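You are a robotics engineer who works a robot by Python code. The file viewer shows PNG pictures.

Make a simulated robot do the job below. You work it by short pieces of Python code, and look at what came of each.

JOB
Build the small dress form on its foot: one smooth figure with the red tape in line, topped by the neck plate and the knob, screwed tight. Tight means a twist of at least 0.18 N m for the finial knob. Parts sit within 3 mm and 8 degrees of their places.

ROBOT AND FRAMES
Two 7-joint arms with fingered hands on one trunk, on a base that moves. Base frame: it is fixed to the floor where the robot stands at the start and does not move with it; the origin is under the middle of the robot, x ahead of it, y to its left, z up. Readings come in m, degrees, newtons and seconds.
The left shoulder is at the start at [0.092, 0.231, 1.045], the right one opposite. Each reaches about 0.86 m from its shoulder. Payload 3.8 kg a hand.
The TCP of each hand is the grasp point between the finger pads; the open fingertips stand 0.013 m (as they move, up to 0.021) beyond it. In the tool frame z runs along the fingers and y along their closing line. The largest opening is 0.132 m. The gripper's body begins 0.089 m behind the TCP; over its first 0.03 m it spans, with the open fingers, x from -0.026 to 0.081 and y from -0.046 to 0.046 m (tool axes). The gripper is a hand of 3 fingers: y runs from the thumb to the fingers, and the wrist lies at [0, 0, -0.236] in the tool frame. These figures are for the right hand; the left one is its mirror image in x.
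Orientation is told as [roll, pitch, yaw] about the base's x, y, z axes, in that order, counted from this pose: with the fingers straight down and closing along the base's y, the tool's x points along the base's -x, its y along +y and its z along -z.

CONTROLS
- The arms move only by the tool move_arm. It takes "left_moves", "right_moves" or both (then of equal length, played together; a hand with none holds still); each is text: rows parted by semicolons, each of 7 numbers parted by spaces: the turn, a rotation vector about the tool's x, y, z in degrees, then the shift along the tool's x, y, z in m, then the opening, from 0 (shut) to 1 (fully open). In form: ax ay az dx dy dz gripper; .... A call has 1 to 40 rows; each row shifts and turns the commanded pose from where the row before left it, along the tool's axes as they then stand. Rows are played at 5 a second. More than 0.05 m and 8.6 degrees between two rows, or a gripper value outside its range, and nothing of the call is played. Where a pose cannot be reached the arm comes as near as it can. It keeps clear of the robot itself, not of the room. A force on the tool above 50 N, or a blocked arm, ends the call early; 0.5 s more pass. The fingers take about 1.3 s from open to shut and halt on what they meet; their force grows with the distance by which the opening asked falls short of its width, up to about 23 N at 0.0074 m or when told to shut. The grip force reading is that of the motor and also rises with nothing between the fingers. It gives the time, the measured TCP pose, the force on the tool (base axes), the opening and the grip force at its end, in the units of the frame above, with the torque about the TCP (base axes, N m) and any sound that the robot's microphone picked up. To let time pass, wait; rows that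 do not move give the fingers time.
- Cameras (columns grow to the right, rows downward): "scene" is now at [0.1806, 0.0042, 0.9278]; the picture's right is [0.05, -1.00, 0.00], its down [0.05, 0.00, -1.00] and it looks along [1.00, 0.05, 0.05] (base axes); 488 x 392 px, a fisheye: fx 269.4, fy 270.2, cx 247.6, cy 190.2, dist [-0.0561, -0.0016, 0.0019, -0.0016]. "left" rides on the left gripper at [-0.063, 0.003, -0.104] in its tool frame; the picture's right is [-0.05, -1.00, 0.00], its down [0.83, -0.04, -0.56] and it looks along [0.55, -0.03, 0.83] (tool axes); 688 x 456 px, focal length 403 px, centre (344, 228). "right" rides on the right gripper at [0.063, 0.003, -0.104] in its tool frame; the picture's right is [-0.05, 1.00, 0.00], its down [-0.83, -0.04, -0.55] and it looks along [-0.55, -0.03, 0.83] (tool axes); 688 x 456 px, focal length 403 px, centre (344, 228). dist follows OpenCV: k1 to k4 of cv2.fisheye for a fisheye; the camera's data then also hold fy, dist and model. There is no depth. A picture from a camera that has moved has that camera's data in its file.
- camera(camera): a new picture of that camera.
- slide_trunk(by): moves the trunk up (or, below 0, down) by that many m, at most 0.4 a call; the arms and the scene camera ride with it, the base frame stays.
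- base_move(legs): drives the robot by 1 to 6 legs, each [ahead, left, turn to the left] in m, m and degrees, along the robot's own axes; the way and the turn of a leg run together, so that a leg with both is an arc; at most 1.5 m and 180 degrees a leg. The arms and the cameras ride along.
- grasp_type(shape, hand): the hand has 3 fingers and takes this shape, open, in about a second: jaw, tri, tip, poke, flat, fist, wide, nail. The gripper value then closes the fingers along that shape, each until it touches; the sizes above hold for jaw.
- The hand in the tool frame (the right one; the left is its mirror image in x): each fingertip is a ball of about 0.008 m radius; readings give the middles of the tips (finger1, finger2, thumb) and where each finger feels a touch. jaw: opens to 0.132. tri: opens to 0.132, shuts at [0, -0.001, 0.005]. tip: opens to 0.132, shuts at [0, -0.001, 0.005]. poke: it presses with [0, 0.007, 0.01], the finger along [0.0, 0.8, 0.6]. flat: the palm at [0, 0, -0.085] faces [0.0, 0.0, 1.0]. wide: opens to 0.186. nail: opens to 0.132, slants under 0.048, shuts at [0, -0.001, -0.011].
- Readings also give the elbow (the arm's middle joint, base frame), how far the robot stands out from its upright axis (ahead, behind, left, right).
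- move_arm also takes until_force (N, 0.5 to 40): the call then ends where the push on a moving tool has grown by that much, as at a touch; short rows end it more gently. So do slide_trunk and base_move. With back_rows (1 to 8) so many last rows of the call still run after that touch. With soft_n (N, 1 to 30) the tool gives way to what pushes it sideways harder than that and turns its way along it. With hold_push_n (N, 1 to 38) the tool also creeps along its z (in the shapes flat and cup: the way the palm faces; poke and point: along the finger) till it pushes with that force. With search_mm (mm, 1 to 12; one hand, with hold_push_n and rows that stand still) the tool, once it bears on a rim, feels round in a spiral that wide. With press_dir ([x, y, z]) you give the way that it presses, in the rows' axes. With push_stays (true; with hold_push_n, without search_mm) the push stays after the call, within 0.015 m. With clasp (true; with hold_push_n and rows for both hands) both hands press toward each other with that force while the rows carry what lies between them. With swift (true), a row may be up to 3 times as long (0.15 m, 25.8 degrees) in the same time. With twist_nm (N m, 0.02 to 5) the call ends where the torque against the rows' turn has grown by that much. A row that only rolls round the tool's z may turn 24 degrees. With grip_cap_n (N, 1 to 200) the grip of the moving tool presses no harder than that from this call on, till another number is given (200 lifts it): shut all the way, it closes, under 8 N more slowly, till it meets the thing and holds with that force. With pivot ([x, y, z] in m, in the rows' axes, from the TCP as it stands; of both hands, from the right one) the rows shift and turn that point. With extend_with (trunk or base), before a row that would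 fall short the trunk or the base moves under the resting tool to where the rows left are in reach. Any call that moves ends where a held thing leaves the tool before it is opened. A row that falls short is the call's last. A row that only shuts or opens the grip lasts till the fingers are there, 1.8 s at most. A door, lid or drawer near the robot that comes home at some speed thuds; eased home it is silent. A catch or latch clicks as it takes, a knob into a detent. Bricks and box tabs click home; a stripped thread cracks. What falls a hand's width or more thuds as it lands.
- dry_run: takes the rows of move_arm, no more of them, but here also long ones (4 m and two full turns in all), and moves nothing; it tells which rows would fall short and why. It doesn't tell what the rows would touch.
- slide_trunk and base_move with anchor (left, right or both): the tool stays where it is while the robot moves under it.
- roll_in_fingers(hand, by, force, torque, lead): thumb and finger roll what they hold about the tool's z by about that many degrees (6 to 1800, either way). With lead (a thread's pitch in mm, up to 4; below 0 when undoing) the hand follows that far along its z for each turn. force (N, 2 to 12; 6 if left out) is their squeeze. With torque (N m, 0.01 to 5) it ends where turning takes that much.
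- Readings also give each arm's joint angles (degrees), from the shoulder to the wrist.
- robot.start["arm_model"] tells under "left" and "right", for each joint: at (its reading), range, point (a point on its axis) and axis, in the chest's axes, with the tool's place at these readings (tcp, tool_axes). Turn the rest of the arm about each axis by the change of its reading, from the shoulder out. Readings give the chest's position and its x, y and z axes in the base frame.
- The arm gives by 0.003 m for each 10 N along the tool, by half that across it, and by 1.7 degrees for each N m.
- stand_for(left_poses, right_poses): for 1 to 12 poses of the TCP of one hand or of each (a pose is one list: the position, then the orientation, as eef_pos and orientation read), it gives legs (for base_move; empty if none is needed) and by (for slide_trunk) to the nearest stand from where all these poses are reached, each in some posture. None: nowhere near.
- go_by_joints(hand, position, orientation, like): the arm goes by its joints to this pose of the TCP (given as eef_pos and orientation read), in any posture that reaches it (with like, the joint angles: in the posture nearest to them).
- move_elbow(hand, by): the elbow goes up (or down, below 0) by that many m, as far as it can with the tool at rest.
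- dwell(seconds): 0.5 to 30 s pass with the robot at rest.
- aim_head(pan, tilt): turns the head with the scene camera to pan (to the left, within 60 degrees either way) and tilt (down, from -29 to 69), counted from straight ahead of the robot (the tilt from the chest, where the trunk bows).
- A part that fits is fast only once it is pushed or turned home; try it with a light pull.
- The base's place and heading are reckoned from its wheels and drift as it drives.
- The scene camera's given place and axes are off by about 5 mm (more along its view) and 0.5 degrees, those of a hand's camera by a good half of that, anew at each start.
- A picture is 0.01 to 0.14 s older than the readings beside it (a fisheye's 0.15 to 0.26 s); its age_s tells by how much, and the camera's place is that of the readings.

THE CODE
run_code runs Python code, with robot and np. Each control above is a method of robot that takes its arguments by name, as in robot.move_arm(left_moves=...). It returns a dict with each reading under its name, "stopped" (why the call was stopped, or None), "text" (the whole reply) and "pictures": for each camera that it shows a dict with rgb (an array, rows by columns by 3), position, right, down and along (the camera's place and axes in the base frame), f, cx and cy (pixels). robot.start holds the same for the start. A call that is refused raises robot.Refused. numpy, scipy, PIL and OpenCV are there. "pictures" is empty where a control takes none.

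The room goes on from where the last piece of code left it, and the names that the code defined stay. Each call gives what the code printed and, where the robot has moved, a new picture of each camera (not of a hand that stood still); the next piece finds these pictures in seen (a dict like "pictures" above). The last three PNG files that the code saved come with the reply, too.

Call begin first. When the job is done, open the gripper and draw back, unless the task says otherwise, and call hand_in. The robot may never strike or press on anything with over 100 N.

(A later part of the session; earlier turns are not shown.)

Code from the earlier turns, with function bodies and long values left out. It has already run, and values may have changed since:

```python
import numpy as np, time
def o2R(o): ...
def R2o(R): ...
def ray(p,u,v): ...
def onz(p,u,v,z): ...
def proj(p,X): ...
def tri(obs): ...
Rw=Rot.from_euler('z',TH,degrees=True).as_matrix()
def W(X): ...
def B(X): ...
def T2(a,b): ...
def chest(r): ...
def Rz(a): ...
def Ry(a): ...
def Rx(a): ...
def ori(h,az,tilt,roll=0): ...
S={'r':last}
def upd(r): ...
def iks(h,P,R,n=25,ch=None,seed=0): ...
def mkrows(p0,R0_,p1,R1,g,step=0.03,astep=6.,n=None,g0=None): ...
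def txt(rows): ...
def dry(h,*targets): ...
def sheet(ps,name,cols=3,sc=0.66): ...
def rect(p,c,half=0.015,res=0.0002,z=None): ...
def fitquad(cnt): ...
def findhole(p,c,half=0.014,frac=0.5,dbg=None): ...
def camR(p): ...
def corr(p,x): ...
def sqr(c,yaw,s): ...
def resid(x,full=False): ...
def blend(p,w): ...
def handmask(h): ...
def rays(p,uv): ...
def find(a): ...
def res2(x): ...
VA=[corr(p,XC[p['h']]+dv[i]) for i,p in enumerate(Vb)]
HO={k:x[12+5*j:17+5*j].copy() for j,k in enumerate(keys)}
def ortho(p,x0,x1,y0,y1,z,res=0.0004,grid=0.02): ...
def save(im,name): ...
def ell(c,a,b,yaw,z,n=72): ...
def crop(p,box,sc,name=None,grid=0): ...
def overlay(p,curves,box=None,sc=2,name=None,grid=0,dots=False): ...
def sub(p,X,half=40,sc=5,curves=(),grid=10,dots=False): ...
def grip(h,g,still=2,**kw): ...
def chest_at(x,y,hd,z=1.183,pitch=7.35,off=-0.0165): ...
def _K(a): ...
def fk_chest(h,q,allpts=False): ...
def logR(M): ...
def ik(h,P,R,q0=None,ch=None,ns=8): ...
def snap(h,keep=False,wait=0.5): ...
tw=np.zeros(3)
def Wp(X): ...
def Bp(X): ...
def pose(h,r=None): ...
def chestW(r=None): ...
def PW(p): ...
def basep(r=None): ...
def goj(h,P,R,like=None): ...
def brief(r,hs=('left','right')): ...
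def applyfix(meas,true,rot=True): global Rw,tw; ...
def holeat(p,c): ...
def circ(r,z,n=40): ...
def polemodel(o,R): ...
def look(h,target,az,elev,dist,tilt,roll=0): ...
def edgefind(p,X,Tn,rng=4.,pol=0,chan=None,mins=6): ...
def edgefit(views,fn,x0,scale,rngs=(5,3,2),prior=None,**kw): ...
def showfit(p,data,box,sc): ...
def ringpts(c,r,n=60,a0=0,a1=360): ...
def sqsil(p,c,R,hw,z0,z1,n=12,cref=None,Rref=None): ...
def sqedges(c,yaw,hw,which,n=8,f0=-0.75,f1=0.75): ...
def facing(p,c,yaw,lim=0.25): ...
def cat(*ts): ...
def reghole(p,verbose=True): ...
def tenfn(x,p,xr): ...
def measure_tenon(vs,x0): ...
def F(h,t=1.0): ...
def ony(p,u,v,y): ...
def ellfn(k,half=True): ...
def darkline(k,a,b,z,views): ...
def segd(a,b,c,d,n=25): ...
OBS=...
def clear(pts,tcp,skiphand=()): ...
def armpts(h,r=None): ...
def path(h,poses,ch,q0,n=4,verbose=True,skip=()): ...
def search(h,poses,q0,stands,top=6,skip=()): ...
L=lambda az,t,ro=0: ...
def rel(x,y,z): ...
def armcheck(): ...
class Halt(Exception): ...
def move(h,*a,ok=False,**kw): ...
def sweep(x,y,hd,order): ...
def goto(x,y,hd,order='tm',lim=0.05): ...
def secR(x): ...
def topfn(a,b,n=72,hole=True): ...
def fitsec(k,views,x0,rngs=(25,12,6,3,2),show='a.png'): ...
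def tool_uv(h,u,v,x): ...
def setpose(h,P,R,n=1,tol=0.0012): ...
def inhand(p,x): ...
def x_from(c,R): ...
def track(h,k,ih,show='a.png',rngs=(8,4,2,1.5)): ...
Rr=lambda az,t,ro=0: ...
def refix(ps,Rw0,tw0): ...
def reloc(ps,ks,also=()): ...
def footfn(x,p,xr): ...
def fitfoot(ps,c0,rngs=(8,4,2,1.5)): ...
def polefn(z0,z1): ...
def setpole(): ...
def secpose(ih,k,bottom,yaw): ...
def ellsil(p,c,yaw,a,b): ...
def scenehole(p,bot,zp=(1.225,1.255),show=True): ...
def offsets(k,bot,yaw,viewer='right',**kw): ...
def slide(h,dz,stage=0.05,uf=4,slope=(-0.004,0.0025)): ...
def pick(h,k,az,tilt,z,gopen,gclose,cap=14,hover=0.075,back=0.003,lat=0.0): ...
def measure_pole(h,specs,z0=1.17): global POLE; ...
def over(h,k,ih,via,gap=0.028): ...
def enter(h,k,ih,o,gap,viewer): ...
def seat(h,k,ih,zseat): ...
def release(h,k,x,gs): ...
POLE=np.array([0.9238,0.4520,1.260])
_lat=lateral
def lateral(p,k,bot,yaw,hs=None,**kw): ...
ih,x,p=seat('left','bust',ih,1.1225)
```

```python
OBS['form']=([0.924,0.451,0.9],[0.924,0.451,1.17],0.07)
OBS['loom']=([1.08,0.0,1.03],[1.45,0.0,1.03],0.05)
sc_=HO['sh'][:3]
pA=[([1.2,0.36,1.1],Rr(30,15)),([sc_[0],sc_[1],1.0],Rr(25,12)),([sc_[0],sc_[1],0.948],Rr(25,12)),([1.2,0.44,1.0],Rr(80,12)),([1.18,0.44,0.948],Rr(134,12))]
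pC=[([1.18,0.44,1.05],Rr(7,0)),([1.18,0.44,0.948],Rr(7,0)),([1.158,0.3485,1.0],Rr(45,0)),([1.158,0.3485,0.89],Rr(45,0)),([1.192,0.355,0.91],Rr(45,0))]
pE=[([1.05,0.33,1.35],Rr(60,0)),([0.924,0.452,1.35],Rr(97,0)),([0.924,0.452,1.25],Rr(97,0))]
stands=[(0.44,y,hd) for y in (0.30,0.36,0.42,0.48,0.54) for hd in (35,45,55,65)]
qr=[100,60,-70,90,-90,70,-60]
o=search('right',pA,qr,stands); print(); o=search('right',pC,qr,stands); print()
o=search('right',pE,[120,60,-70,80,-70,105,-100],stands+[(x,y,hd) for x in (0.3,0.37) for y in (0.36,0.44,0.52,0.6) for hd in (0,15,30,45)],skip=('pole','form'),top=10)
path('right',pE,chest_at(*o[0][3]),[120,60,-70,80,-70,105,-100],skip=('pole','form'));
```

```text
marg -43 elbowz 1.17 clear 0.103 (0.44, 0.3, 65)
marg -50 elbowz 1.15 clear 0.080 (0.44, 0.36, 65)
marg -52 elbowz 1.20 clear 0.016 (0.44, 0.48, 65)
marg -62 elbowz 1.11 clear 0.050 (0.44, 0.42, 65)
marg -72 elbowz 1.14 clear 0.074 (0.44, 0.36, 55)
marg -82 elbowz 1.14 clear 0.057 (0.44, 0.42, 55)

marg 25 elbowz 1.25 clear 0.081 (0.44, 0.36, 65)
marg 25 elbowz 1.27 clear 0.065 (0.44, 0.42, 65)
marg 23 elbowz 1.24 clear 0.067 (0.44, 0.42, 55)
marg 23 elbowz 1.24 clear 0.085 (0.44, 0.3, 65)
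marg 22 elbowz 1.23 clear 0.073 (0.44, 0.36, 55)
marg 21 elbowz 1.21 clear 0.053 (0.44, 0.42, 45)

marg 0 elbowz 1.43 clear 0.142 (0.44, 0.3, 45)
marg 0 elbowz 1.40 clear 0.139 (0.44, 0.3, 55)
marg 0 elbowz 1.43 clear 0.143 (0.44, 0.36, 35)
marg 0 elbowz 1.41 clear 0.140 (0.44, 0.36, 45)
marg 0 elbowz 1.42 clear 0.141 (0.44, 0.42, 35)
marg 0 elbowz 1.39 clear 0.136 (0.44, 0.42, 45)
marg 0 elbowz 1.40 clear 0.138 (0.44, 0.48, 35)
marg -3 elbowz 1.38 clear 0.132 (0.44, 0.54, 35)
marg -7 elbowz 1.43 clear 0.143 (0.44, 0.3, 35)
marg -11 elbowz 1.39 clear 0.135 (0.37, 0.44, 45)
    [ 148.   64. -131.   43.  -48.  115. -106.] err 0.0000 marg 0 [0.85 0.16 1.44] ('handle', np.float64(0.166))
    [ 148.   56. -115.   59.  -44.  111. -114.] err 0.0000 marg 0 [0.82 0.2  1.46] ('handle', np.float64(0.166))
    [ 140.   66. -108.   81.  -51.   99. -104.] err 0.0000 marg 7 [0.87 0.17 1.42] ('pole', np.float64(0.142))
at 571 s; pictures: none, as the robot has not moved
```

```python
for st in [(0.44,0.38,60)]:
    ch=chest_at(*st); print(st); path('right',pA,ch,qr)
    print('B alt'); path('right',[([1.2,0.36,1.1],Rr(30,15)),([sc_[0],sc_[1],0.948],Rr(25,12)),([1.17,0.40,1.0],Rr(80,12)),([1.15,0.40,0.948],Rr(115,12))],ch,qr)
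    print('B alt2'); path('right',[([1.2,0.36,1.1],Rr(30,15)),([sc_[0],sc_[1],0.948],Rr(25,12)),([1.17,0.42,1.0],Rr(-50,12)),([1.15,0.44,0.948],Rr(-100,12))],ch,qr)
    for az,t in [(97,0),(97,12),(97,20),(60,12),(60,20),(7,15)]:
        o=iks('right',[0.924,0.452,1.35],Rr(az,t),n=14,ch=chest_at(0.42,0.42,40)); print(az,t,[(round(m),q.round(),el.round(2)) for m,q,el in o[:2]])
```

```text
(0.44, 0.38, 60)
    [ 83. 115. -76.  81. -76.  79. -73.] err 0.0000 marg 32 [0.92 0.13 1.3 ] ('form', np.float64(0.146))
    [ 76.  91. -81.  46. -72.  74. -84.] err 0.0000 marg 37 [0.98 0.24 1.24] ('form', np.float64(0.08))
    [ 69.  89. -81.  46. -69.  67. -84.] err 0.0000 marg 43 [0.98 0.24 1.22] ('form', np.float64(0.075))
    [  71.   99.  -74.   69.  -66.   73. -126.] err 0.0000 marg 42 [0.96 0.2  1.26] ('form', np.float64(0.091))
    [  27.   81.   -6.   63.  -91.   96. -172.] err 0.0512 marg 0 [0.97 0.19 1.14] ('boxedge', np.float64(0.089))
B alt
    [ 83. 115. -76.  81. -76.  79. -73.] err 0.0000 marg 32 [0.92 0.13 1.3 ] ('form', np.float64(0.146))
    [ 71.  89. -83.  46. -68.  67. -84.] err 0.0000 marg 37 [0.98 0.24 1.23] ('form', np.float64(0.075))
    [  68.  109.  -77.   81.  -63.   68. -125.] err 0.0000 marg 38 [0.94 0.15 1.28] ('form', np.float64(0.102))
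    [  60.  105.  -75.   78.  -57.   68. -163.] err 0.0000 marg 9 [0.95 0.17 1.26] ('form', np.float64(0.102))
B alt2
    [ 83. 115. -76.  81. -76.  79. -73.] err 0.0000 marg 32 [0.92 0.13 1.3 ] ('form', np.float64(0.146))
    [ 71.  89. -83.  46. -68.  67. -84.] err 0.0000 marg 37 [0.98 0.24 1.23] ('form', np.float64(0.075))
    [ 84.  97. -86.  80. -85.  85.  21.] err 0.0000 marg 30 [0.97 0.22 1.27] ('form', np.float64(0.068))
    [ 83.  88. -92.  70. -76.  86.  68.] err 0.0000 marg 29 [0.98 0.26 1.25] ('form', np.float64(0.048))
97 0 [(1, array([ 151.,   70., -112.,   70.,  -49.,  114., -119.]), array([0.81, 0.22, 1.45])), (1, array([ 151.,   70., -111.,   70.,  131., -114.,   62.]), array([0.81, 0.22, 1.45]))]
97 12 [(10, array([ 160.,   75., -125.,   75.,  -41.,  102., -121.]), array([0.79, 0.17, 1.45])), (0, array([ -24.,  147.,   60.,   62.,  140., -108.,   56.]), array([0.78, 0.19, 1.43]))]
97 20 [(15, array([ 155.,   82., -114.,   79.,  -43.,  100., -118.]), array([0.81, 0.15, 1.42])), (8, array([ -30.,  139.,   73.,   67.,  136., -104.,   61.]), array([0.8 , 0.16, 1.4 ]))]
60 12 [(10, array([ 153.,   79., -107.,   82.,  -53.,  105.,  -77.]), array([0.81, 0.17, 1.43])), (6, array([144.,  79., -93.,  82., -58., 109., -73.]), array([0.83, 0.17, 1.41]))]
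60 20 [(13, array([ 157.,   84., -109.,   89.,  -55.,   98.,  -75.]), array([0.8 , 0.14, 1.42])), (13, array([147.,  85., -96.,  89., -58., 102., -72.]), array([0.82, 0.14, 1.41]))]
7 15 [(14, array([ 155.,   -4.,  109.,   85., -127., -101.,   70.]), array([0.6 , 0.49, 1.44])), (0, array([143.,  76., -90.,  85., -66., 115., -18.]), array([0.83, 0.19, 1.42]))]
at 571 s; pictures: none, as the robot has not moved
```

```python
move('right',[0.76,0.26,1.30],Rr(40,70),quiet=True)
move('left',[0.86,0.72,1.28],L(-50,45),quiet=True)
goto(0.22,0.62,basep()[2]); 
move('right',rel(0.42,-0.32,1.26),Rr(basep()[2]+35,40),quiet=True)
move('right',rel(0.20,-0.56,1.24),Rr(basep()[2]-25,25)); 
goto(0.22,0.62,0)
move('left',rel(0.40,0.33,1.25),L(-20,40)); armcheck()
goto(0.22,0.32,0); goto(0.22,0.32,60); armcheck()
upd(robot.aim_head(pan=-60,tilt=5))
```

```text
sweep ('left cone', np.float64(0.141))
base [  0.219   0.626 -44.952] None
right p [-0.0362  0.0917  1.2407] z [ 0.143 -0.398 -0.906] y [-0.94  -0.342  0.002] F [ 0.5 -0.2  0.2] T [-0.02 -0.02 -0.03] w 0.1314 gf 0.1 q [ 96 147 -58 114 -66  96 -68] el [-0.23  0.38  1.3 ]
sweep ('left ball', np.float64(0.283))
base [ 0.223  0.62  -1.652] None
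left p [0.6318 0.9394 1.2498] z [ 0.603 -0.219 -0.767] y [0.343 0.939 0.001] F [-0.4  0.5  0. ] T [-0.06 -0.02 -0.01] w 0.1314 gf 0.1 q [ 99 111 -55 120 -69  74 -69] el [0.27 1.15 1.31]
left elbow [0.27 1.16 1.31] wrist [0.49 0.99 1.43] tcp [0.63 0.94 1.25] ('cone', np.float64(0.219))
right elbow [0.06 0.13 1.3 ] wrist [0.31 0.1  1.45] tcp [0.4  0.06 1.24] ('handle', np.float64(0.334))
sweep ('left cone', np.float64(0.219))
base [0.22  0.317 0.248] None
sweep ('right handle', np.float64(0.122))
base [ 0.22   0.315 58.948] None
left elbow [-0.22  0.63  1.31] wrist [0.03 0.74 1.43] tcp [0.14 0.83 1.25] ('cone', np.float64(0.669))
right elbow [ 0.56 -0.06  1.3 ] wrist [0.71 0.14 1.46] tcp [0.79 0.2  1.24] ('form', np.float64(0.161))
at 595 s; pictures: scene, right, left
```

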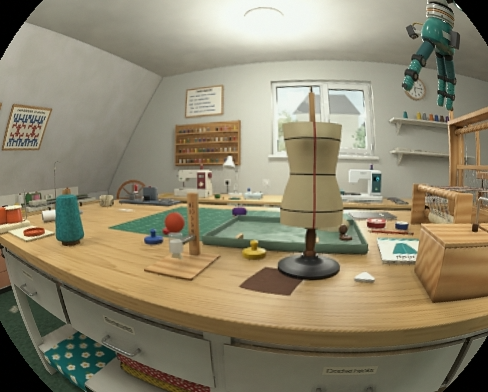

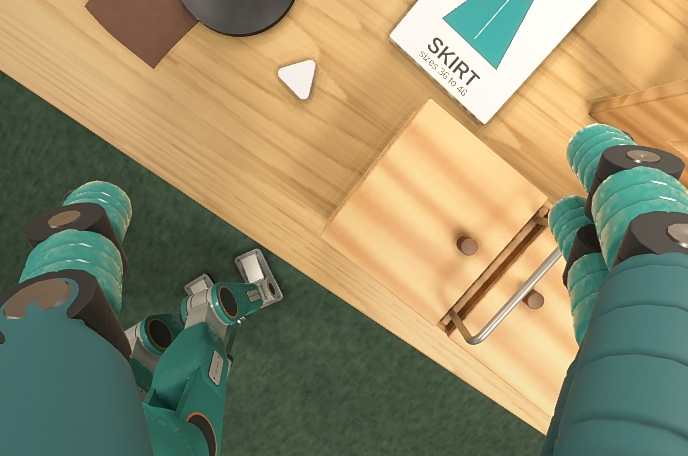

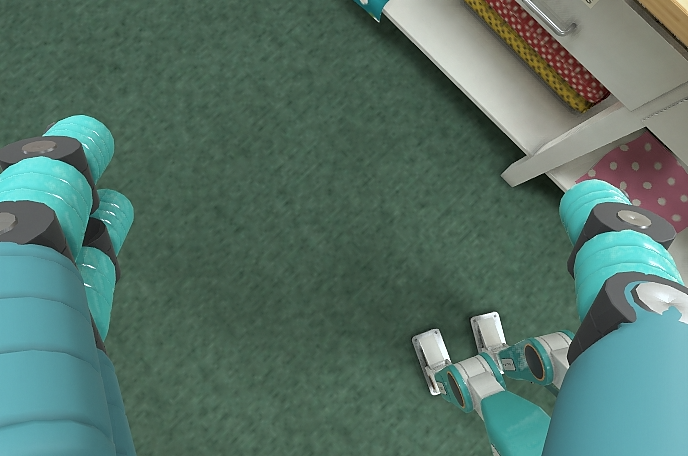

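```python
p=snap('right'); print(onz(p,2,73,0.88),onz(p,540,431,0.88),onz(p,298,77,0.886),'chalk before',onz(VA[7],497,302,0.886))
goto(0.40,0.33,basep()[2]); armcheck()
move('right',[1.12,0.30,1.15],Rr(25,35)); armcheck()
p1=snap('right')
move('right',[1.22,0.35,1.09],Rr(25,35)); armcheck()
p2=snap('right')
save(np.vstack([np.hstack([rect(p,HO[k][:3],0.04,0.00025)[0] for k in ['sh','plate']]) for p in (p1,p2)]),'a.png')
```

```text
[0.6856 0.6004 0.88  ] [ 0.6444 -0.1843  0.88  ] [0.8585 0.3045 0.886 ] chalk before [0.8649 0.3306 0.886 ]
sweep ('right form', np.float64(0.121))
base [ 0.399  0.331 59.248] None
left elbow [-0.04  0.64  1.31] wrist [0.21 0.75 1.43] tcp [0.32 0.85 1.25] ('cone', np.float64(0.503))
right elbow [ 0.74 -0.05  1.3 ] wrist [0.89 0.16 1.45] tcp [0.97 0.21 1.24] ('form', np.float64(0.123))
right p [1.1213 0.2999 1.1509] z [ 0.518  0.243 -0.82 ] y [ 0.42  -0.908 -0.004] F [0.1 0.5 0.3] T [-0.02 -0.01 -0.01] w 0.1314 gf 0.0 q [ 92 130 -78 108 -88  67 -53] el [0.82 0.   1.3 ]
left elbow [-0.04  0.64  1.31] wrist [0.21 0.75 1.43] tcp [0.32 0.85 1.25] ('cone', np.float64(0.503))
right elbow [0.82 0.01 1.3 ] wrist [1.   0.24 1.34] tcp [1.12 0.3  1.15] ('form', np.float64(0.105))
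right p [1.2215 0.3502 1.0902] z [ 0.519  0.24  -0.82 ] y [ 0.425 -0.905  0.004] F [ 0.1 -0.3  0.2] T [ 0.01  0.01 -0.03] w 0.1314 gf 0.0 q [ 86 113 -84  86 -89  56 -59] el [0.89 0.09 1.29]
left elbow [-0.04  0.64  1.31] wrist [0.21 0.75 1.43] tcp [0.32 0.85 1.25] ('cone', np.float64(0.502))
right elbow [0.89 0.08 1.29] wrist [1.1  0.29 1.28] tcp [1.22 0.35 1.09] ('form', np.float64(0.138))
at 602 s; pictures: scene, right, left, a.png
```

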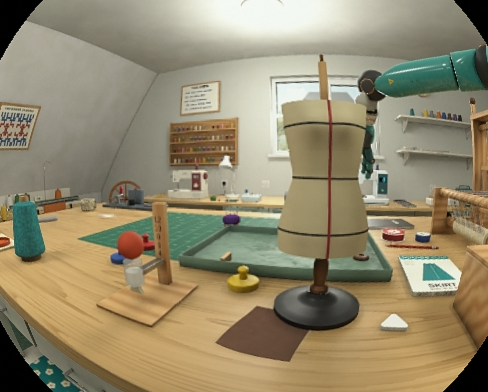

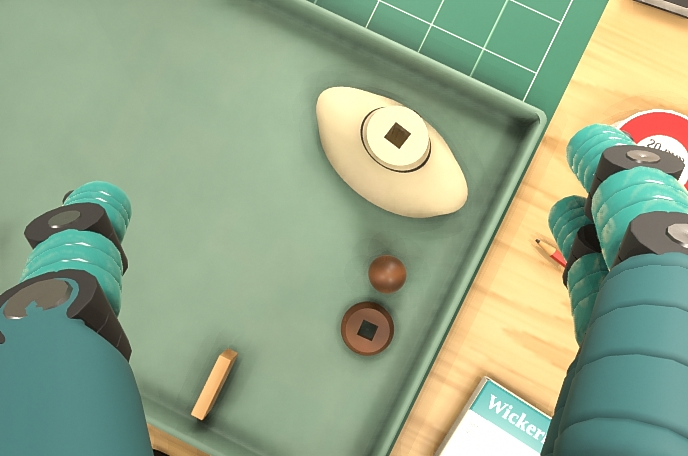

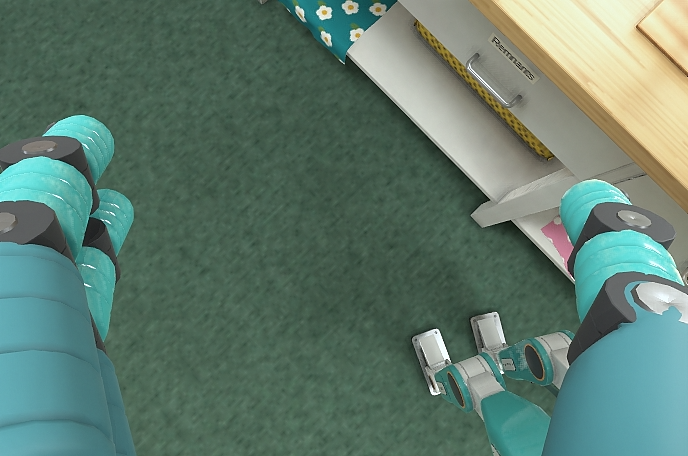

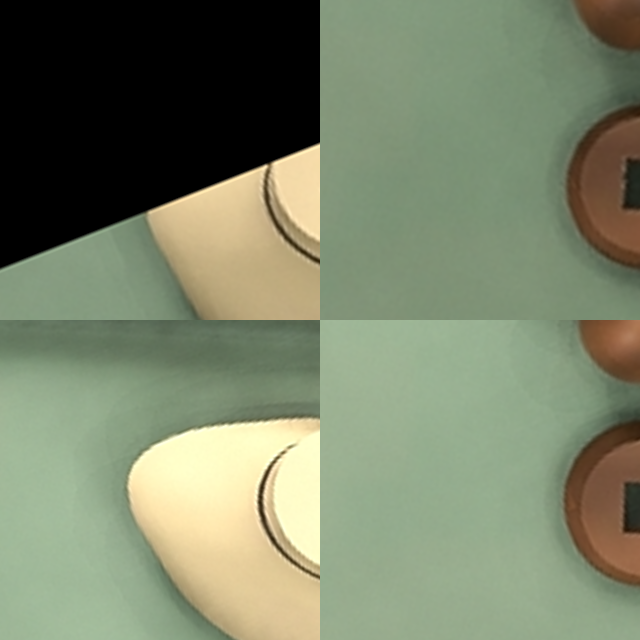

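```python
m=[holeat(p2,onz(p2,397,135,0.950))[0],holeat(p2,onz(p2,367,329,0.8951))[0]]
Rw0,tw0=Rw.copy(),tw.copy(); applyfix(m,[HO['sh'][:3],HO['plate'][:3]]); refix([p,p1,p2],Rw0,tw0)
print('chalk',onz(p,298,77,0.886),'edge',onz(p,2,73,0.88),onz(p,540,431,0.88))
for q_ in (p1,p2): print([holeat(q_,HO[k]) for k in ('sh','plate')])
print(basep()); armcheck()
save(p1['rgb'],'a.png')
```

```text
fix: shift mm [ 5.9 45.5] rot 2.82 rms mm 0.11 n 2
chalk [0.8658 0.3324 0.886 ] edge [0.6786 0.6194 0.88  ] [ 0.6761 -0.1664  0.88  ]
[None, (array([1.159 , 0.3485, 0.8951]), np.float64(0.9761689506270509), np.float64(0.012119193153227905))]
[(array([1.2901, 0.392 , 0.95  ]), np.float64(-12.311320354513265), np.float64(0.0122524164292256)), (array([1.1582, 0.3484, 0.8951]), np.float64(2.117448830796915), np.float64(0.012431621460296482))]
[ 0.4062  0.336  62.0684]
left elbow [-0.05  0.63  1.31] wrist [0.19 0.75 1.43] tcp [0.3  0.85 1.25] ('cone', np.float64(0.519))
right elbow [0.9  0.11 1.29] wrist [1.11 0.33 1.28] tcp [1.23 0.4  1.09] ('form', np.float64(0.122))
at 602 s; pictures: a.png
```

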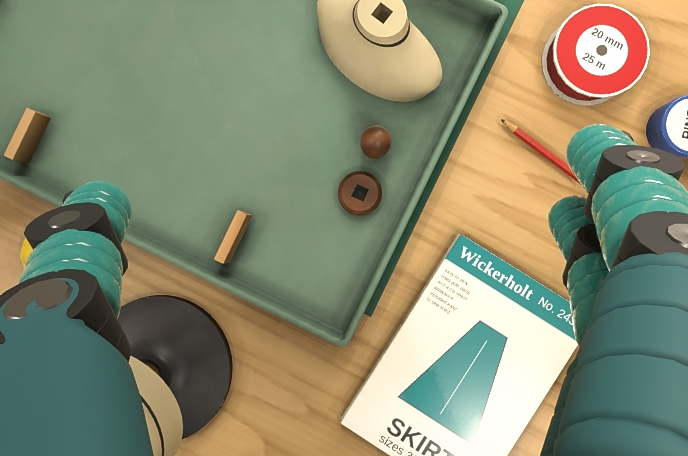

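```python
move('right',[1.18,0.34,1.10],Rr(28,25),quiet=True)
goto(0.445,0.36,basep()[2]); armcheck()
p1=snap('right'); reloc([p1],['sh','plate']); print(basep())
for az,t in [(35,0),(35,6),(35,10),(78,0),(60,6)]:
    print(az,t); path('right',[pose('right'),([sc_[0],sc_[1],0.99],Rr(az,t)),([sc_[0],sc_[1],0.9475],Rr(az,t))],chestW(),S['r']['right_joint angles'])
    r=robot.dry_run(right_moves=txt(mkrows(*pose('right'),[sc_[0],sc_[1],0.9475],Rr(az,t),1,n=3))); print(r['text'].split('\n')[0][:200])
```

```text
sweep ('right form', np.float64(0.126))
base [ 0.443  0.359 61.868] None
left elbow [-0.01  0.65  1.31] wrist [0.23 0.77 1.43] tcp [0.34 0.87 1.25] ('cone', np.float64(0.478))
right elbow [0.92 0.1  1.3 ] wrist [1.13 0.32 1.32] tcp [1.22 0.36 1.1 ] ('form', np.float64(0.149))
sh [0.3 0.6 0. ] yaw -12.8 (-12.2) side 12.3
plate [0.2 1.1 0. ] yaw 1.9 (1.2) side 12.4
fix: shift mm [-0.2 -0.8] rot 0.19 rms mm 0.02 n 2
[ 0.4429  0.3561 62.0582]
35 0
    [ 85. 120. -80.  90. -81.  68. -65.] err 0.0000 marg 27 [0.92 0.1  1.3 ] ('form', np.float64(0.15))
    [  80.   77.  -83.   17.  -72.   90. -105.] err 0.0147 marg 15 [0.99 0.32 1.22] ('form', np.float64(0.019))
    [  72.   75.  -69.   17.  -81.   88. -105.] err 0.0149 marg 15 [0.99 0.32 1.19] ('form', np.float64(0.015))
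right hand would fall short: row 3 (row 3: the arm is stretched; short by 0.013 m and 2.0 degrees; the last pose is in reach with the trunk moved by -0.05 m; with extend_with the robot looks for a pla
35 6
    [ 85. 120. -80.  90. -81.  68. -65.] err 0.0000 marg 27 [0.92 0.1  1.3 ] ('form', np.float64(0.15))
    [  79.   84.  -85.   30.  -68.   82. -100.] err 0.0000 marg 28 [0.99 0.28 1.23] ('form', np.float64(0.053))
    [  73.   82.  -84.   31.  -65.   77. -100.] err 0.0000 marg 29 [0.99 0.28 1.21] ('form', np.float64(0.051))
every row is in reach
35 10
    [ 85. 120. -80.  90. -81.  68. -65.] err 0.0000 marg 27 [0.92 0.1  1.3 ] ('form', np.float64(0.15))
    [ 77.  90. -85.  43. -68.  75. -95.] err 0.0000 marg 33 [0.99 0.24 1.24] ('form', np.float64(0.081))
    [ 71.  89. -84.  43. -65.  70. -95.] err 0.0000 marg 41 [0.99 0.24 1.22] ('form', np.float64(0.077))
every row is in reach
78 0
    [ 85. 120. -80.  90. -81.  68. -65.] err 0.0000 marg 27 [0.92 0.1  1.3 ] ('form', np.float64(0.15))
    [  80.   77.  -84.   17.  -71.   90. -148.] err 0.0147 marg 15 [0.99 0.32 1.22] ('form', np.float64(0.019))
    [  73.   75.  -70.   17.  -79.   88. -148.] err 0.0148 marg 15 [0.99 0.32 1.19] ('form', np.float64(0.015))
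right hand would fall short: row 3 (row 3: the arm is stretched; short by 0.015 m and 5.0 degrees; the last pose is in reach with the trunk moved by -0.05 m; with extend_with the robot looks for a pla
60 6
    [ 85. 120. -80.  90. -81.  68. -65.] err 0.0000 marg 27 [0.92 0.1  1.3 ] ('form', np.float64(0.15))
    [  79.   80.  -85.   21.  -65.   85. -131.] err 0.0000 marg 19 [0.99 0.3  1.22] ('form', np.float64(0.036))
    [  73.   79.  -84.   22.  -63.   80. -130.] err 0.0000 marg 20 [0.99 0.29 1.2 ] ('form', np.float64(0.035))
every row is in reach
at 606 s; pictures: scene, right, left
```

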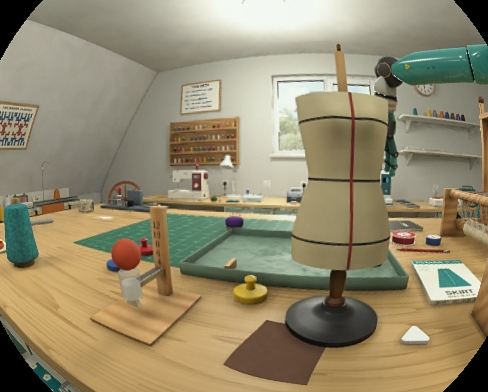

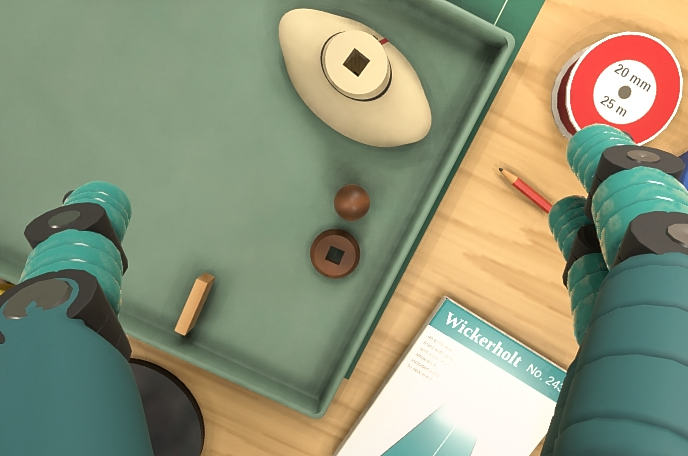

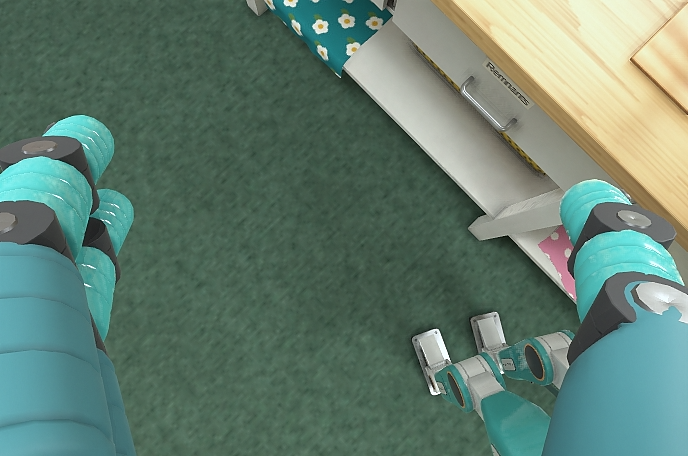

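```python
ih=pick('right','sh',35,9,0.9475,0.5,0.15,cap=10,hover=0.04,back=0.001)
r=move('right',d=[0,0,0.012],step=0.003,still=4)
ih,x,p=track('right','sh',ih)
```

```text
right p [1.288  0.3919 0.9847] z [ 0.126  0.09  -0.988] y [ 0.575 -0.818 -0.002] F [ 1.1  0.6 -0.6] T [-0.01 -0.03  0.01] w 0.0658 gf 0.0 q [ 76  89 -84  41 -68  76 -96] el [0.99 0.25 1.24]
clear ('form', np.float64(0.076))
hole (array([1.2901, 0.3914, 0.95  ]), np.float64(-12.310966603066316), np.float64(0.012222547666063413))
right p [1.2896 0.3905 0.9493] z [ 0.127  0.091 -0.988] y [ 0.575 -0.818 -0.002] F [ 0.4 -0.1 -0.1] T [ 0.01  0.02 -0.02] w 0.0658 gf 0.1 q [ 72  88 -84  41 -66  72 -96] el [0.99 0.25 1.22]
clear ('form', np.float64(0.072))
right p [1.2896 0.3904 0.9492] z [ 0.128  0.09  -0.988] y [ 0.574 -0.819  0.   ] F [0.3 0.3 0.4] T [-0.01 -0.02  0.05] w 0.0387 gf 9.7 q [ 72  88 -84  41 -66  72 -96] el [0.99 0.25 1.22]
  stopped: None ['left_mean force: [0.2, 0.01, -0.01]', 'right_mean force: [0.17, 0.03, 0.06]', 'right_touch: [[0.0079, 0.018, 0.0038], [-0.0107, 0.0229, 0.0079], [0.0006, -0.0204, 0.0059]]']
[[0.0117, 0.0231, 0.0043], [-0.0122, 0.0299, 0.0051], [-0.0002, -0.0269, 0.0047]]
sh top [1.29   0.3907 0.9489] axis [ 0.011 -0.007  1.   ] yaw -12.9 bottom [1.2893 0.3912 0.8849] (0.09, 89)
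right p [1.2892 0.3902 0.9605] z [ 0.127  0.091 -0.988] y [ 0.575 -0.818 -0.002] F [-0.4  0.1 -0.2] T [ 0.01 -0.04  0.04] w 0.0383 gf 10.3 q [ 73  88 -83  41 -66  73 -96] el [0.99 0.25 1.23]
  stopped: None ['left_mean force: [0.07, -0.08, -0.06]', 'right_mean force: [-0.29, -0.28, -0.57]', 'right_touch: [[0.0077, 0.0185, 0.004], [-0.0114, 0.0238, 0.0075], [-0.0009, -0.0206, 0.0057]]']
sh top [1.29   0.39   0.9607] axis [ 0.004 -0.021  1.   ] yaw -12.9 bottom [1.2897 0.3914 0.8967] (0.11, 86)
  in hand mm [ 0.3  0.4 -0.5] moved mm [-0.2  0.1  0.1] turned deg [0.36 0.78 0.03]
at 615 s; pictures: scene, right, a.png
```

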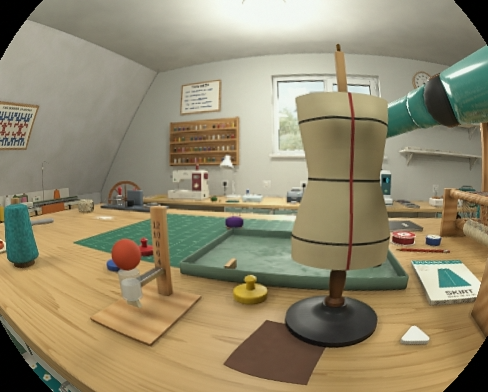

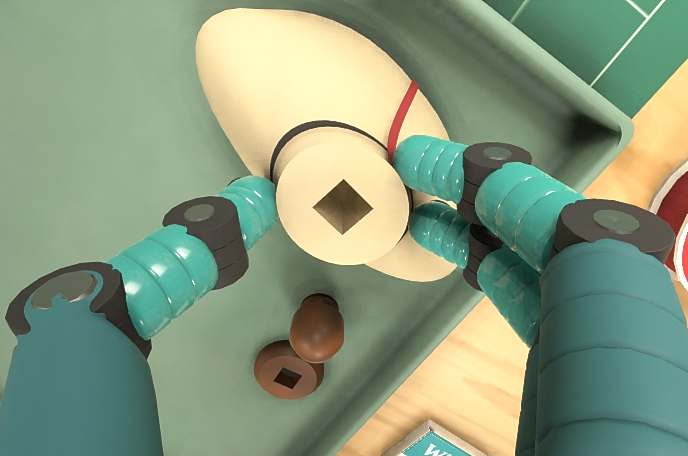

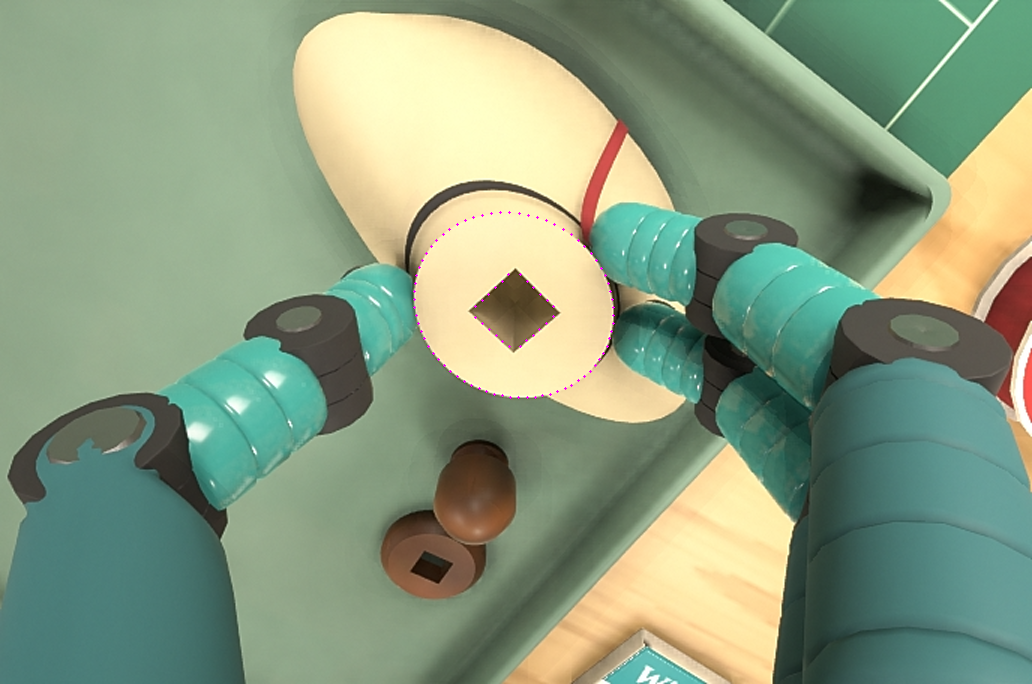

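```python
wps=[([1.29,0.39,1.005],Rr(35,9)),([1.24,0.43,1.005],Rr(-10,9)),([1.20,0.45,1.005],Rr(-60,9)),([1.185,0.46,1.005],Rr(-105,9)),([1.18,0.46,1.005],Rr(-142,9)),([1.18,0.46,0.96],Rr(-142,9))]
o=path('right',[pose('right')]+wps,chestW(),S['r']['right_joint angles'])
if max(a[1] for a in o)>1e-3 or min(a[4][1] for a in o)<0.04: raise Halt('plan')
for P,R in wps:
    move('right',P,R,step=0.012,astep=5,quiet=True); pts,t=armpts('right'); print(t,clear(pts,t),np.round(S['r']['right_joint angles']))
    if clear(pts,t)[1]<0.035: raise Halt('close')
ih,x,p=track('right','sh',ih)
```

```text
[ 73.  88. -83.  41. -66.  73. -96.] err 0.0000 marg 39 [0.99 0.25 1.22] ('form', np.float64(0.074))
    [ 79.  89. -83.  39. -70.  79. -96.] err 0.0000 marg 36 [0.99 0.25 1.24] ('form', np.float64(0.075))
    [ 85.  93. -87.  61. -79.  80. -32.] err 0.0000 marg 35 [0.98 0.24 1.26] ('form', np.float64(0.085))
    [ 90.  89. -91.  63. -80.  87.  24.] err 0.0000 marg 28 [0.98 0.26 1.26] ('form', np.float64(0.07))
    [ 93.  84. -97.  55. -72.  91.  65.] err 0.0000 marg 24 [0.98 0.29 1.26] ('form', np.float64(0.055))
    [  94.   84. -100.   51.  -65.   92.   97.] err 0.0000 marg 23 [0.98 0.29 1.26] ('form', np.float64(0.051))
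    [  89.   83. -100.   52.  -63.   87.   97.] err 0.0000 marg 24 [0.98 0.29 1.24] ('form', np.float64(0.045))
[1.2891 0.3916 1.0048] ('form', np.float64(0.075)) [ 79.  89. -83.  40. -70.  79. -96.]
[1.2411 0.43   1.0037] ('form', np.float64(0.088)) [ 86.  92. -89.  60. -78.  79. -32.]
[1.1971 0.4512 1.0041] ('form', np.float64(0.069)) [ 89.  89. -89.  64. -80.  87.  25.]
[1.1849 0.4577 1.005 ] ('form', np.float64(0.057)) [ 91.  84. -93.  55. -74.  92.  65.]
[1.1783 0.4588 1.0038] ('form', np.float64(0.053)) [ 89.  84. -92.  50. -69.  94.  98.]
[1.1792 0.4577 0.9592] ('form', np.float64(0.05)) [ 84.  83. -92.  52. -67.  88.  98.]
sh top [1.1791 0.4598 0.9601] axis [0.01  0.011 1.   ] yaw 169.9 bottom [1.1784 0.459  0.8961] (0.11, 92)
  in hand mm [ 0.2  0.3 -0.1] moved mm [-0.  -0.1  0.3] turned deg [-0.79  0.6   0.27]
at 627 s; pictures: scene, right, a.png
```

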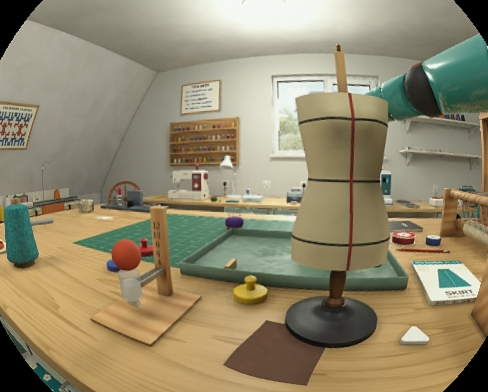

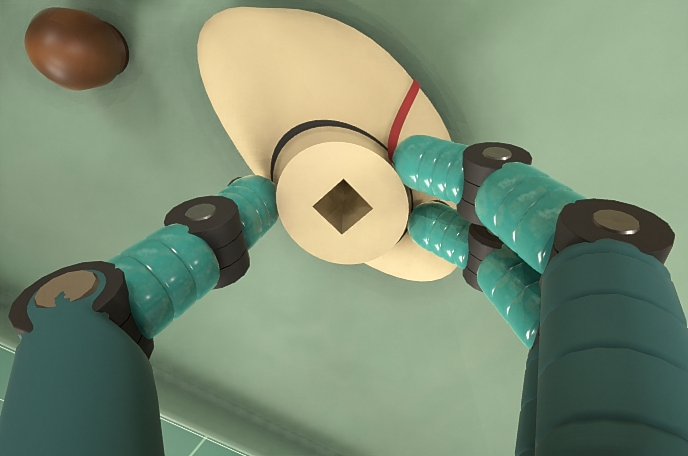

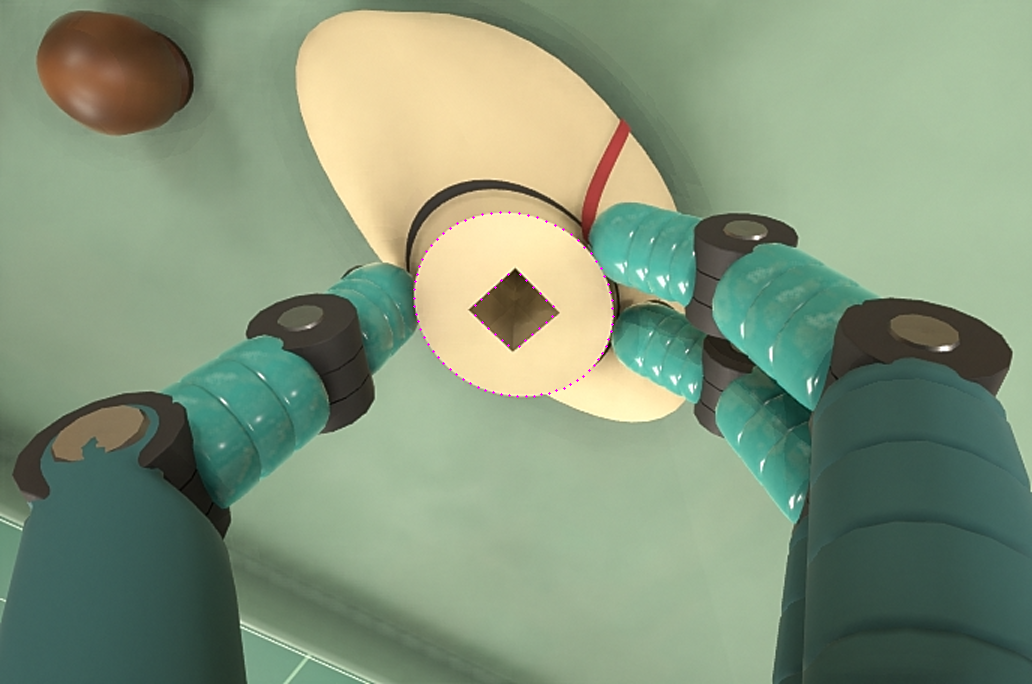

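```python
r=move('right',d=[0,0,-0.015],step=0.0015,until_force=2)
grip('right',0.36,still=2); grip('right',0.5,still=2)
move('right',d=[0,0,0.05],step=0.01,quiet=True)
for az in (-70,0): move('right',[1.18,0.45,1.01],Rr(az,9),astep=7,quiet=True)
move('right',[1.18,0.455,1.01],Rr(80,13)); p=snap('right')
o=holeat(p,[1.179,0.4595,0.95]); print(o); HO['sh'][:2]=o[0][:2]; HO['sh'][3]=o[1]
print('plate',holeat(p,HO['plate']))
for t in (10,15,20):
    wps=[([1.12,0.36,1.15],Rr(85,t)),([1.05,0.36,1.36],Rr(96.7,t)),([0.924,0.452,1.36],Rr(96.7,t)),([0.924,0.452,1.25],Rr(96.7,t))]
    path('right',[pose('right')]+wps,chestW(),S['r']['right_joint angles'],skip=('pole','form')); dry('right',*wps)
```

```text
right p [1.1791 0.4595 0.9506] z [-0.122 -0.09  -0.988] y [-0.619  0.786  0.005] F [ 0.1 -0.6  1.4] T [-0.01 -0.02  0.02] w 0.0371 gf 10.0 q [ 83  83 -92  52 -67  87  98] el [0.99 0.28 1.23]
  stopped: stopped in row 11 (right hand): the force on the tool changed by as much as was asked; the commanded pose now lies on the row's line, as far along as the tool got ['right_touch: [[0.008, 0.0175, 0.0032], [-0.0115, 0.0232, 0.0084], [0.0, -0.0215, 0.0063]]', "stopped in row 11 (right hand): the force on the tool changed by as much as was asked; the commanded pose now lies on the row's line, as far along as the tool got"]
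right p [1.1783 0.4561 1.0101] z [ 0.04   0.22  -0.975] y [ 0.985 -0.171  0.002] F [-0.2  0.7  0. ] T [-0.04  0.01 -0.02] w 0.0654 gf 0.1 q [  80  101  -84   76  -66   70 -119] el [0.97 0.19 1.27]
(array([1.1794, 0.4596, 0.95  ]), np.float64(-11.072953392682518), np.float64(0.012088851536894263))
plate (array([1.1587, 0.3472, 0.8951]), np.float64(2.669241268976533), np.float64(0.012049575156571993))
    [  79.  101.  -83.   76.  -66.   70. -119.] err 0.0000 marg 45 [0.97 0.18 1.27] ('form', np.float64(0.109))
    [  86.  118.  -70.   87.  -66.   94. -121.] err 0.0000 marg 21 [0.92 0.1  1.31] ('form', np.float64(0.125))
    [ 170.   85. -147.   51.  -55.  115. -138.] err 0.0566 marg 0 [0.9  0.21 1.42] ('boxedge', np.float64(0.146))
    [ 170.   92. -120.   88.  -52.  115.  -95.] err 0.0524 marg 0 [0.91 0.18 1.4 ] ('form', np.float64(0.174))
    [136. 106. -89. 109. -57. 108. -89.] err 0.0001 marg 0 [0.94 0.16 1.33] ('pole', np.float64(0.135))
every row is in reach
right fingertips at the last pose, as now bent (base frame): [[1.06, 0.057, 1.247], [1.052, 0.034, 1.243], [0.977, 0.071, 1.247]]
    [  79.  101.  -83.   76.  -66.   70. -119.] err 0.0000 marg 45 [0.97 0.18 1.27] ('form', np.float64(0.109))
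    [  85.  121.  -71.   88.  -62.   89. -123.] err 0.0000 marg 26 [0.91 0.09 1.31] ('form', np.float64(0.127))
    [ 170.   99. -126.   66.  -66.  115. -125.] err 0.0550 marg 0 [0.92 0.16 1.37] ('boxedge', np.float64(0.153))
    [ 166.   97. -111.   90.  -53.  115.  -93.] err 0.0451 marg 0 [0.92 0.17 1.38] ('form', np.float64(0.173))
    [130. 110. -82. 111. -57. 105. -89.] err 0.0000 marg 0 [0.94 0.14 1.32] ('pole', np.float64(0.14))
every row is in reach
right fingertips at the last pose, as now bent (base frame): [[1.06, 0.057, 1.248], [1.053, 0.035, 1.242], [0.977, 0.071, 1.246]]
    [  79.  101.  -83.   76.  -66.   70. -119.] err 0.0000 marg 45 [0.97 0.18 1.27] ('form', np.float64(0.109))
    [  84.  125.  -73.   90.  -58.   83. -126.] err 0.0000 marg 22 [0.9  0.08 1.31] ('form', np.float64(0.128))
    [  25.  130.    4.   61.  -44.  113. -133.] err 0.0000 marg 2 [0.88 0.13 1.39] ('boxedge', np.float64(0.137))
    [  23.  133.   17.   85.  -37.  102. -107.] err 0.0000 marg 6 [0.86 0.14 1.41] ('boxedge', np.float64(0.137))
    [ 59. 121. -19. 110. -48.  92. -98.] err 0.0000 marg 15 [0.9  0.1  1.34] ('boxedge', np.float64(0.137))
every row is in reach
right fingertips at the last pose, as now bent (base frame): [[1.06, 0.057, 1.25], [1.053, 0.036, 1.241], [0.977, 0.072, 1.247]]
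at 643 s; pictures: scene, right
```

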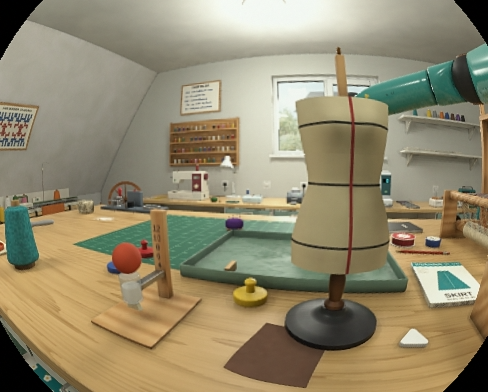

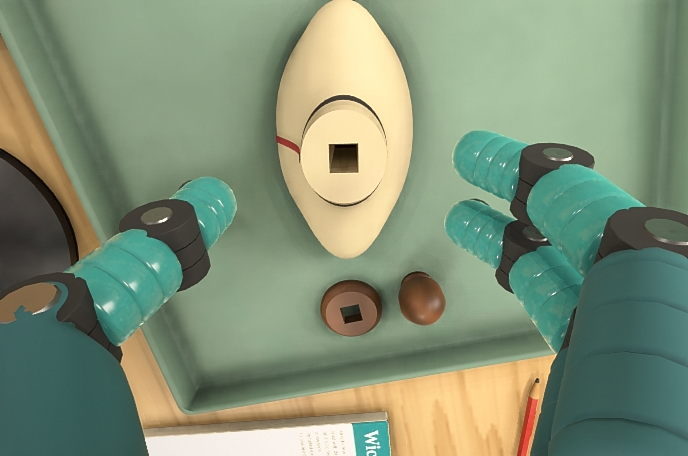

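```python
def best(h,P,R,ch,q0s):
    b=(-99,None,None)
    for q0 in q0s:
        q,e,m,pts=ik(h,P,R,q0,ch,ns=20)
        m=m if e<1e-3 else -e*1000
        if m>b[0]: b=(m,q,pts[3])
    return b
q0s=[[150,70,-110,70,-49,110,-110],[110,90,-60,80,-60,100,-100],[50,120,0,80,-45,100,-110]]
for st in [(0.445,0.40,45),(0.445,0.34,45),(0.445,0.46,40),(0.445,0.36,35),(0.40,0.40,30),(0.40,0.45,15),(0.38,0.5,0),(0.44,0.45,0)]:
    ch=chest_at(*st); out=[]
    for P,R in [([0.924,0.452,1.345],Rr(96.7,15)),([0.924,0.452,1.25],Rr(96.7,15)),([0.924,0.452,1.30],Rr(45,0)),([0.924,0.452,1.27],Rr(45,0)),([1.179,0.46,0.947],Rr(79,15)),([1.192,0.355,0.91],Rr(45,0))]:
        m,q,el=best('right',P,R,ch,q0s); out.append(round(m))
    print(st,out)
```

```text
(0.445, 0.4, 45) [8, 19, 6, 9, 47, 39]
(0.445, 0.34, 45) [12, 24, 9, 13, 45, 37]
(0.445, 0.46, 40) [7, 17, 4, 7, 44, 38]
(0.445, 0.36, 35) [14, 27, 11, 15, 35, 24]
(0.4, 0.4, 30) [12, 25, 10, 14, -34, -45]
(0.4, 0.45, 15) [9, 24, 9, 14, -75, -94]
(0.38, 0.5, 0) [-26, 15, -20, -5, -99, -99]
(0.44, 0.45, 0) [4, 23, 6, 12, -99, -99]
at 643 s; pictures: none, as the robot has not moved
```

```python
move('right',[1.12,0.42,1.22],Rr(70,25),step=0.02); armcheck()
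goto(0.443,0.35,37); armcheck()
upd(robot.aim_head(pan=-40,tilt=-8))
move('right',[1.15,0.36,1.12],Rr(45,30)); armcheck(); p1=snap('right')
save(np.hstack([rect(p1,HO[k][:3],0.04,0.00025)[0] for k in ['sh','plate']]),'a.png')
reloc([p1],['sh','plate']); print(basep())
```

```text
right p [1.1218 0.4207 1.2199] z [ 0.142  0.398 -0.906] y [ 0.94  -0.341 -0.003] F [-0.4 -0.6 -0.7] T [-0.   -0.02 -0.01] w 0.0654 gf 0.0 q [  95  118  -65   88  -67   90 -100] el [0.93 0.11 1.3 ]
left elbow [-0.01  0.64  1.31] wrist [0.23 0.77 1.43] tcp [0.34 0.87 1.25] ('cone', np.float64(0.478))
right elbow [0.93 0.11 1.3 ] wrist [1.09 0.33 1.43] tcp [1.12 0.42 1.22] ('form', np.float64(0.077))
sweep ('right form', np.float64(0.087))
base [ 0.447  0.35  37.558] None
left elbow [0.15 0.8  1.31] wrist [0.42 0.81 1.43] tcp [0.56 0.86 1.25] ('cone', np.float64(0.306))
right elbow [ 0.78 -0.07  1.3 ] wrist [1.02 0.06 1.43] tcp [1.09 0.13 1.22] ('loom', np.float64(0.118))
right p [1.1503 0.36   1.1187] z [ 0.353  0.352 -0.867] y [ 0.705 -0.709  0.   ] F [-0.6  0.1 -0.2] T [-0.01  0.04  0.04] w 0.0654 gf 0.1 q [ 91  89 -70  89 -84  69 -75] el [0.89 0.04 1.27]
left elbow [0.15 0.8  1.31] wrist [0.42 0.81 1.43] tcp [0.56 0.86 1.25] ('cone', np.float64(0.305))
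right elbow [0.89 0.04 1.28] wrist [1.07 0.28 1.32] tcp [1.15 0.36 1.12] ('form', np.float64(0.102))
sh [-0.8  5.5  0. ] yaw -11.2 (-11.1) side 12.2
fix: shift mm [ 0.8 -5.5] rot 0.00 rms mm 0.00 n 1
[ 0.4473  0.3447 37.5582]
at 652 s; pictures: scene, right, left, a.png
```

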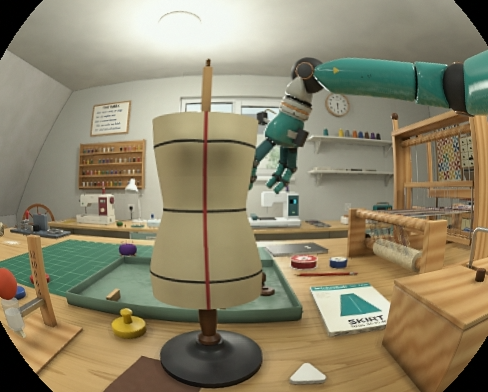

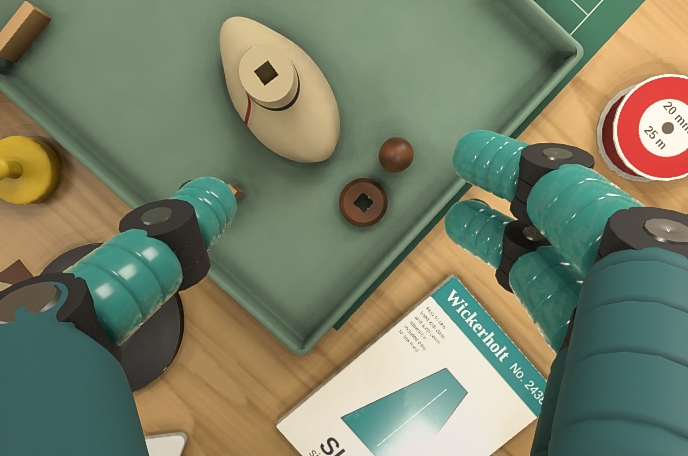

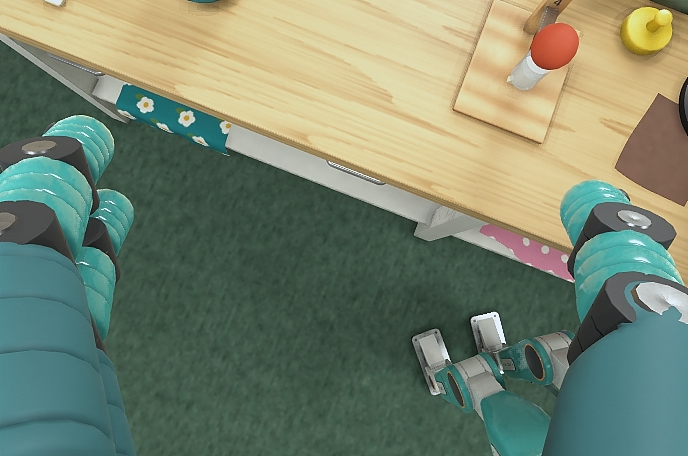

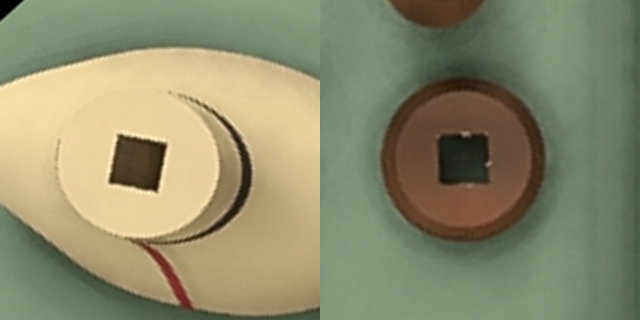

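```python
OBS['head']=(list(rel(0.10,0,1.12)),list(rel(0.13,0,1.12)),0.10)
for az,el,dd,tl in [(-45,50,0.23,60),(-80,50,0.23,66),(-65,14,0.26,90),(-75,14,0.26,90)]:
    P,R=look('left',POLE,az,el,dd,tl); print(az,el,P); path('left',[pose('left'),([0.74,0.72,1.36],L(-45,55)),(P,R)],chestW(),S['r']['left_joint angles'],n=6,skip=('pole',))
del OBS['head']
```

```text
-45 50 [0.859  0.513  1.3305]
    [ 98. 111. -54. 120. -69.  74. -69.] err 0.0000 marg 24 [0.15 0.8  1.31] ('head', np.float64(0.1))
    [ 105.   70.  -48.   80.  -43.   81. -121.] err 0.0000 marg 28 [0.37 0.85 1.31] ('head', np.float64(0.1))
    [112.  49. -58.  91. -59.  53. -99.] err 0.0000 marg 40 [0.48 0.8  1.33] ('form', np.float64(0.054))
-80 50 [0.9076 0.5285 1.3373]
    [ 98. 111. -54. 120. -69.  74. -69.] err 0.0000 marg 24 [0.15 0.8  1.31] ('head', np.float64(0.1))
    [ 105.   70.  -48.   80.  -43.   81. -121.] err 0.0000 marg 28 [0.37 0.85 1.31] ('head', np.float64(0.1))
    [ 119.   16.  -53.   15.  -34.  100. -159.] err 0.0017 marg 13 [0.6  0.66 1.32] ('form', np.float64(0.055))
-65 14 [0.8586 0.5854 1.2609]
    [ 98. 111. -54. 120. -69.  74. -69.] err 0.0000 marg 24 [0.15 0.8  1.31] ('head', np.float64(0.1))
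    [ 105.   70.  -48.   80.  -43.   81. -121.] err 0.0000 marg 28 [0.37 0.85 1.31] ('head', np.float64(0.1))
    [  76.   37.  -32.   81.  -40.   60. -146.] err 0.0000 marg 26 [0.49 0.82 1.13] ('form', np.float64(0.045))
-75 14 [0.8828 0.5947 1.2609]
    [ 98. 111. -54. 120. -69.  74. -69.] err 0.0000 marg 24 [0.15 0.8  1.31] ('head', np.float64(0.1))
    [ 105.   70.  -48.   80.  -43.   81. -121.] err 0.0000 marg 28 [0.37 0.85 1.31] ('head', np.float64(0.1))
    [  84.   28.  -31.   56.  -38.   80. -155.] err 0.0000 marg 17 [0.55 0.78 1.15] ('form', np.float64(0.045))
at 652 s; pictures: none, as the robot has not moved
```

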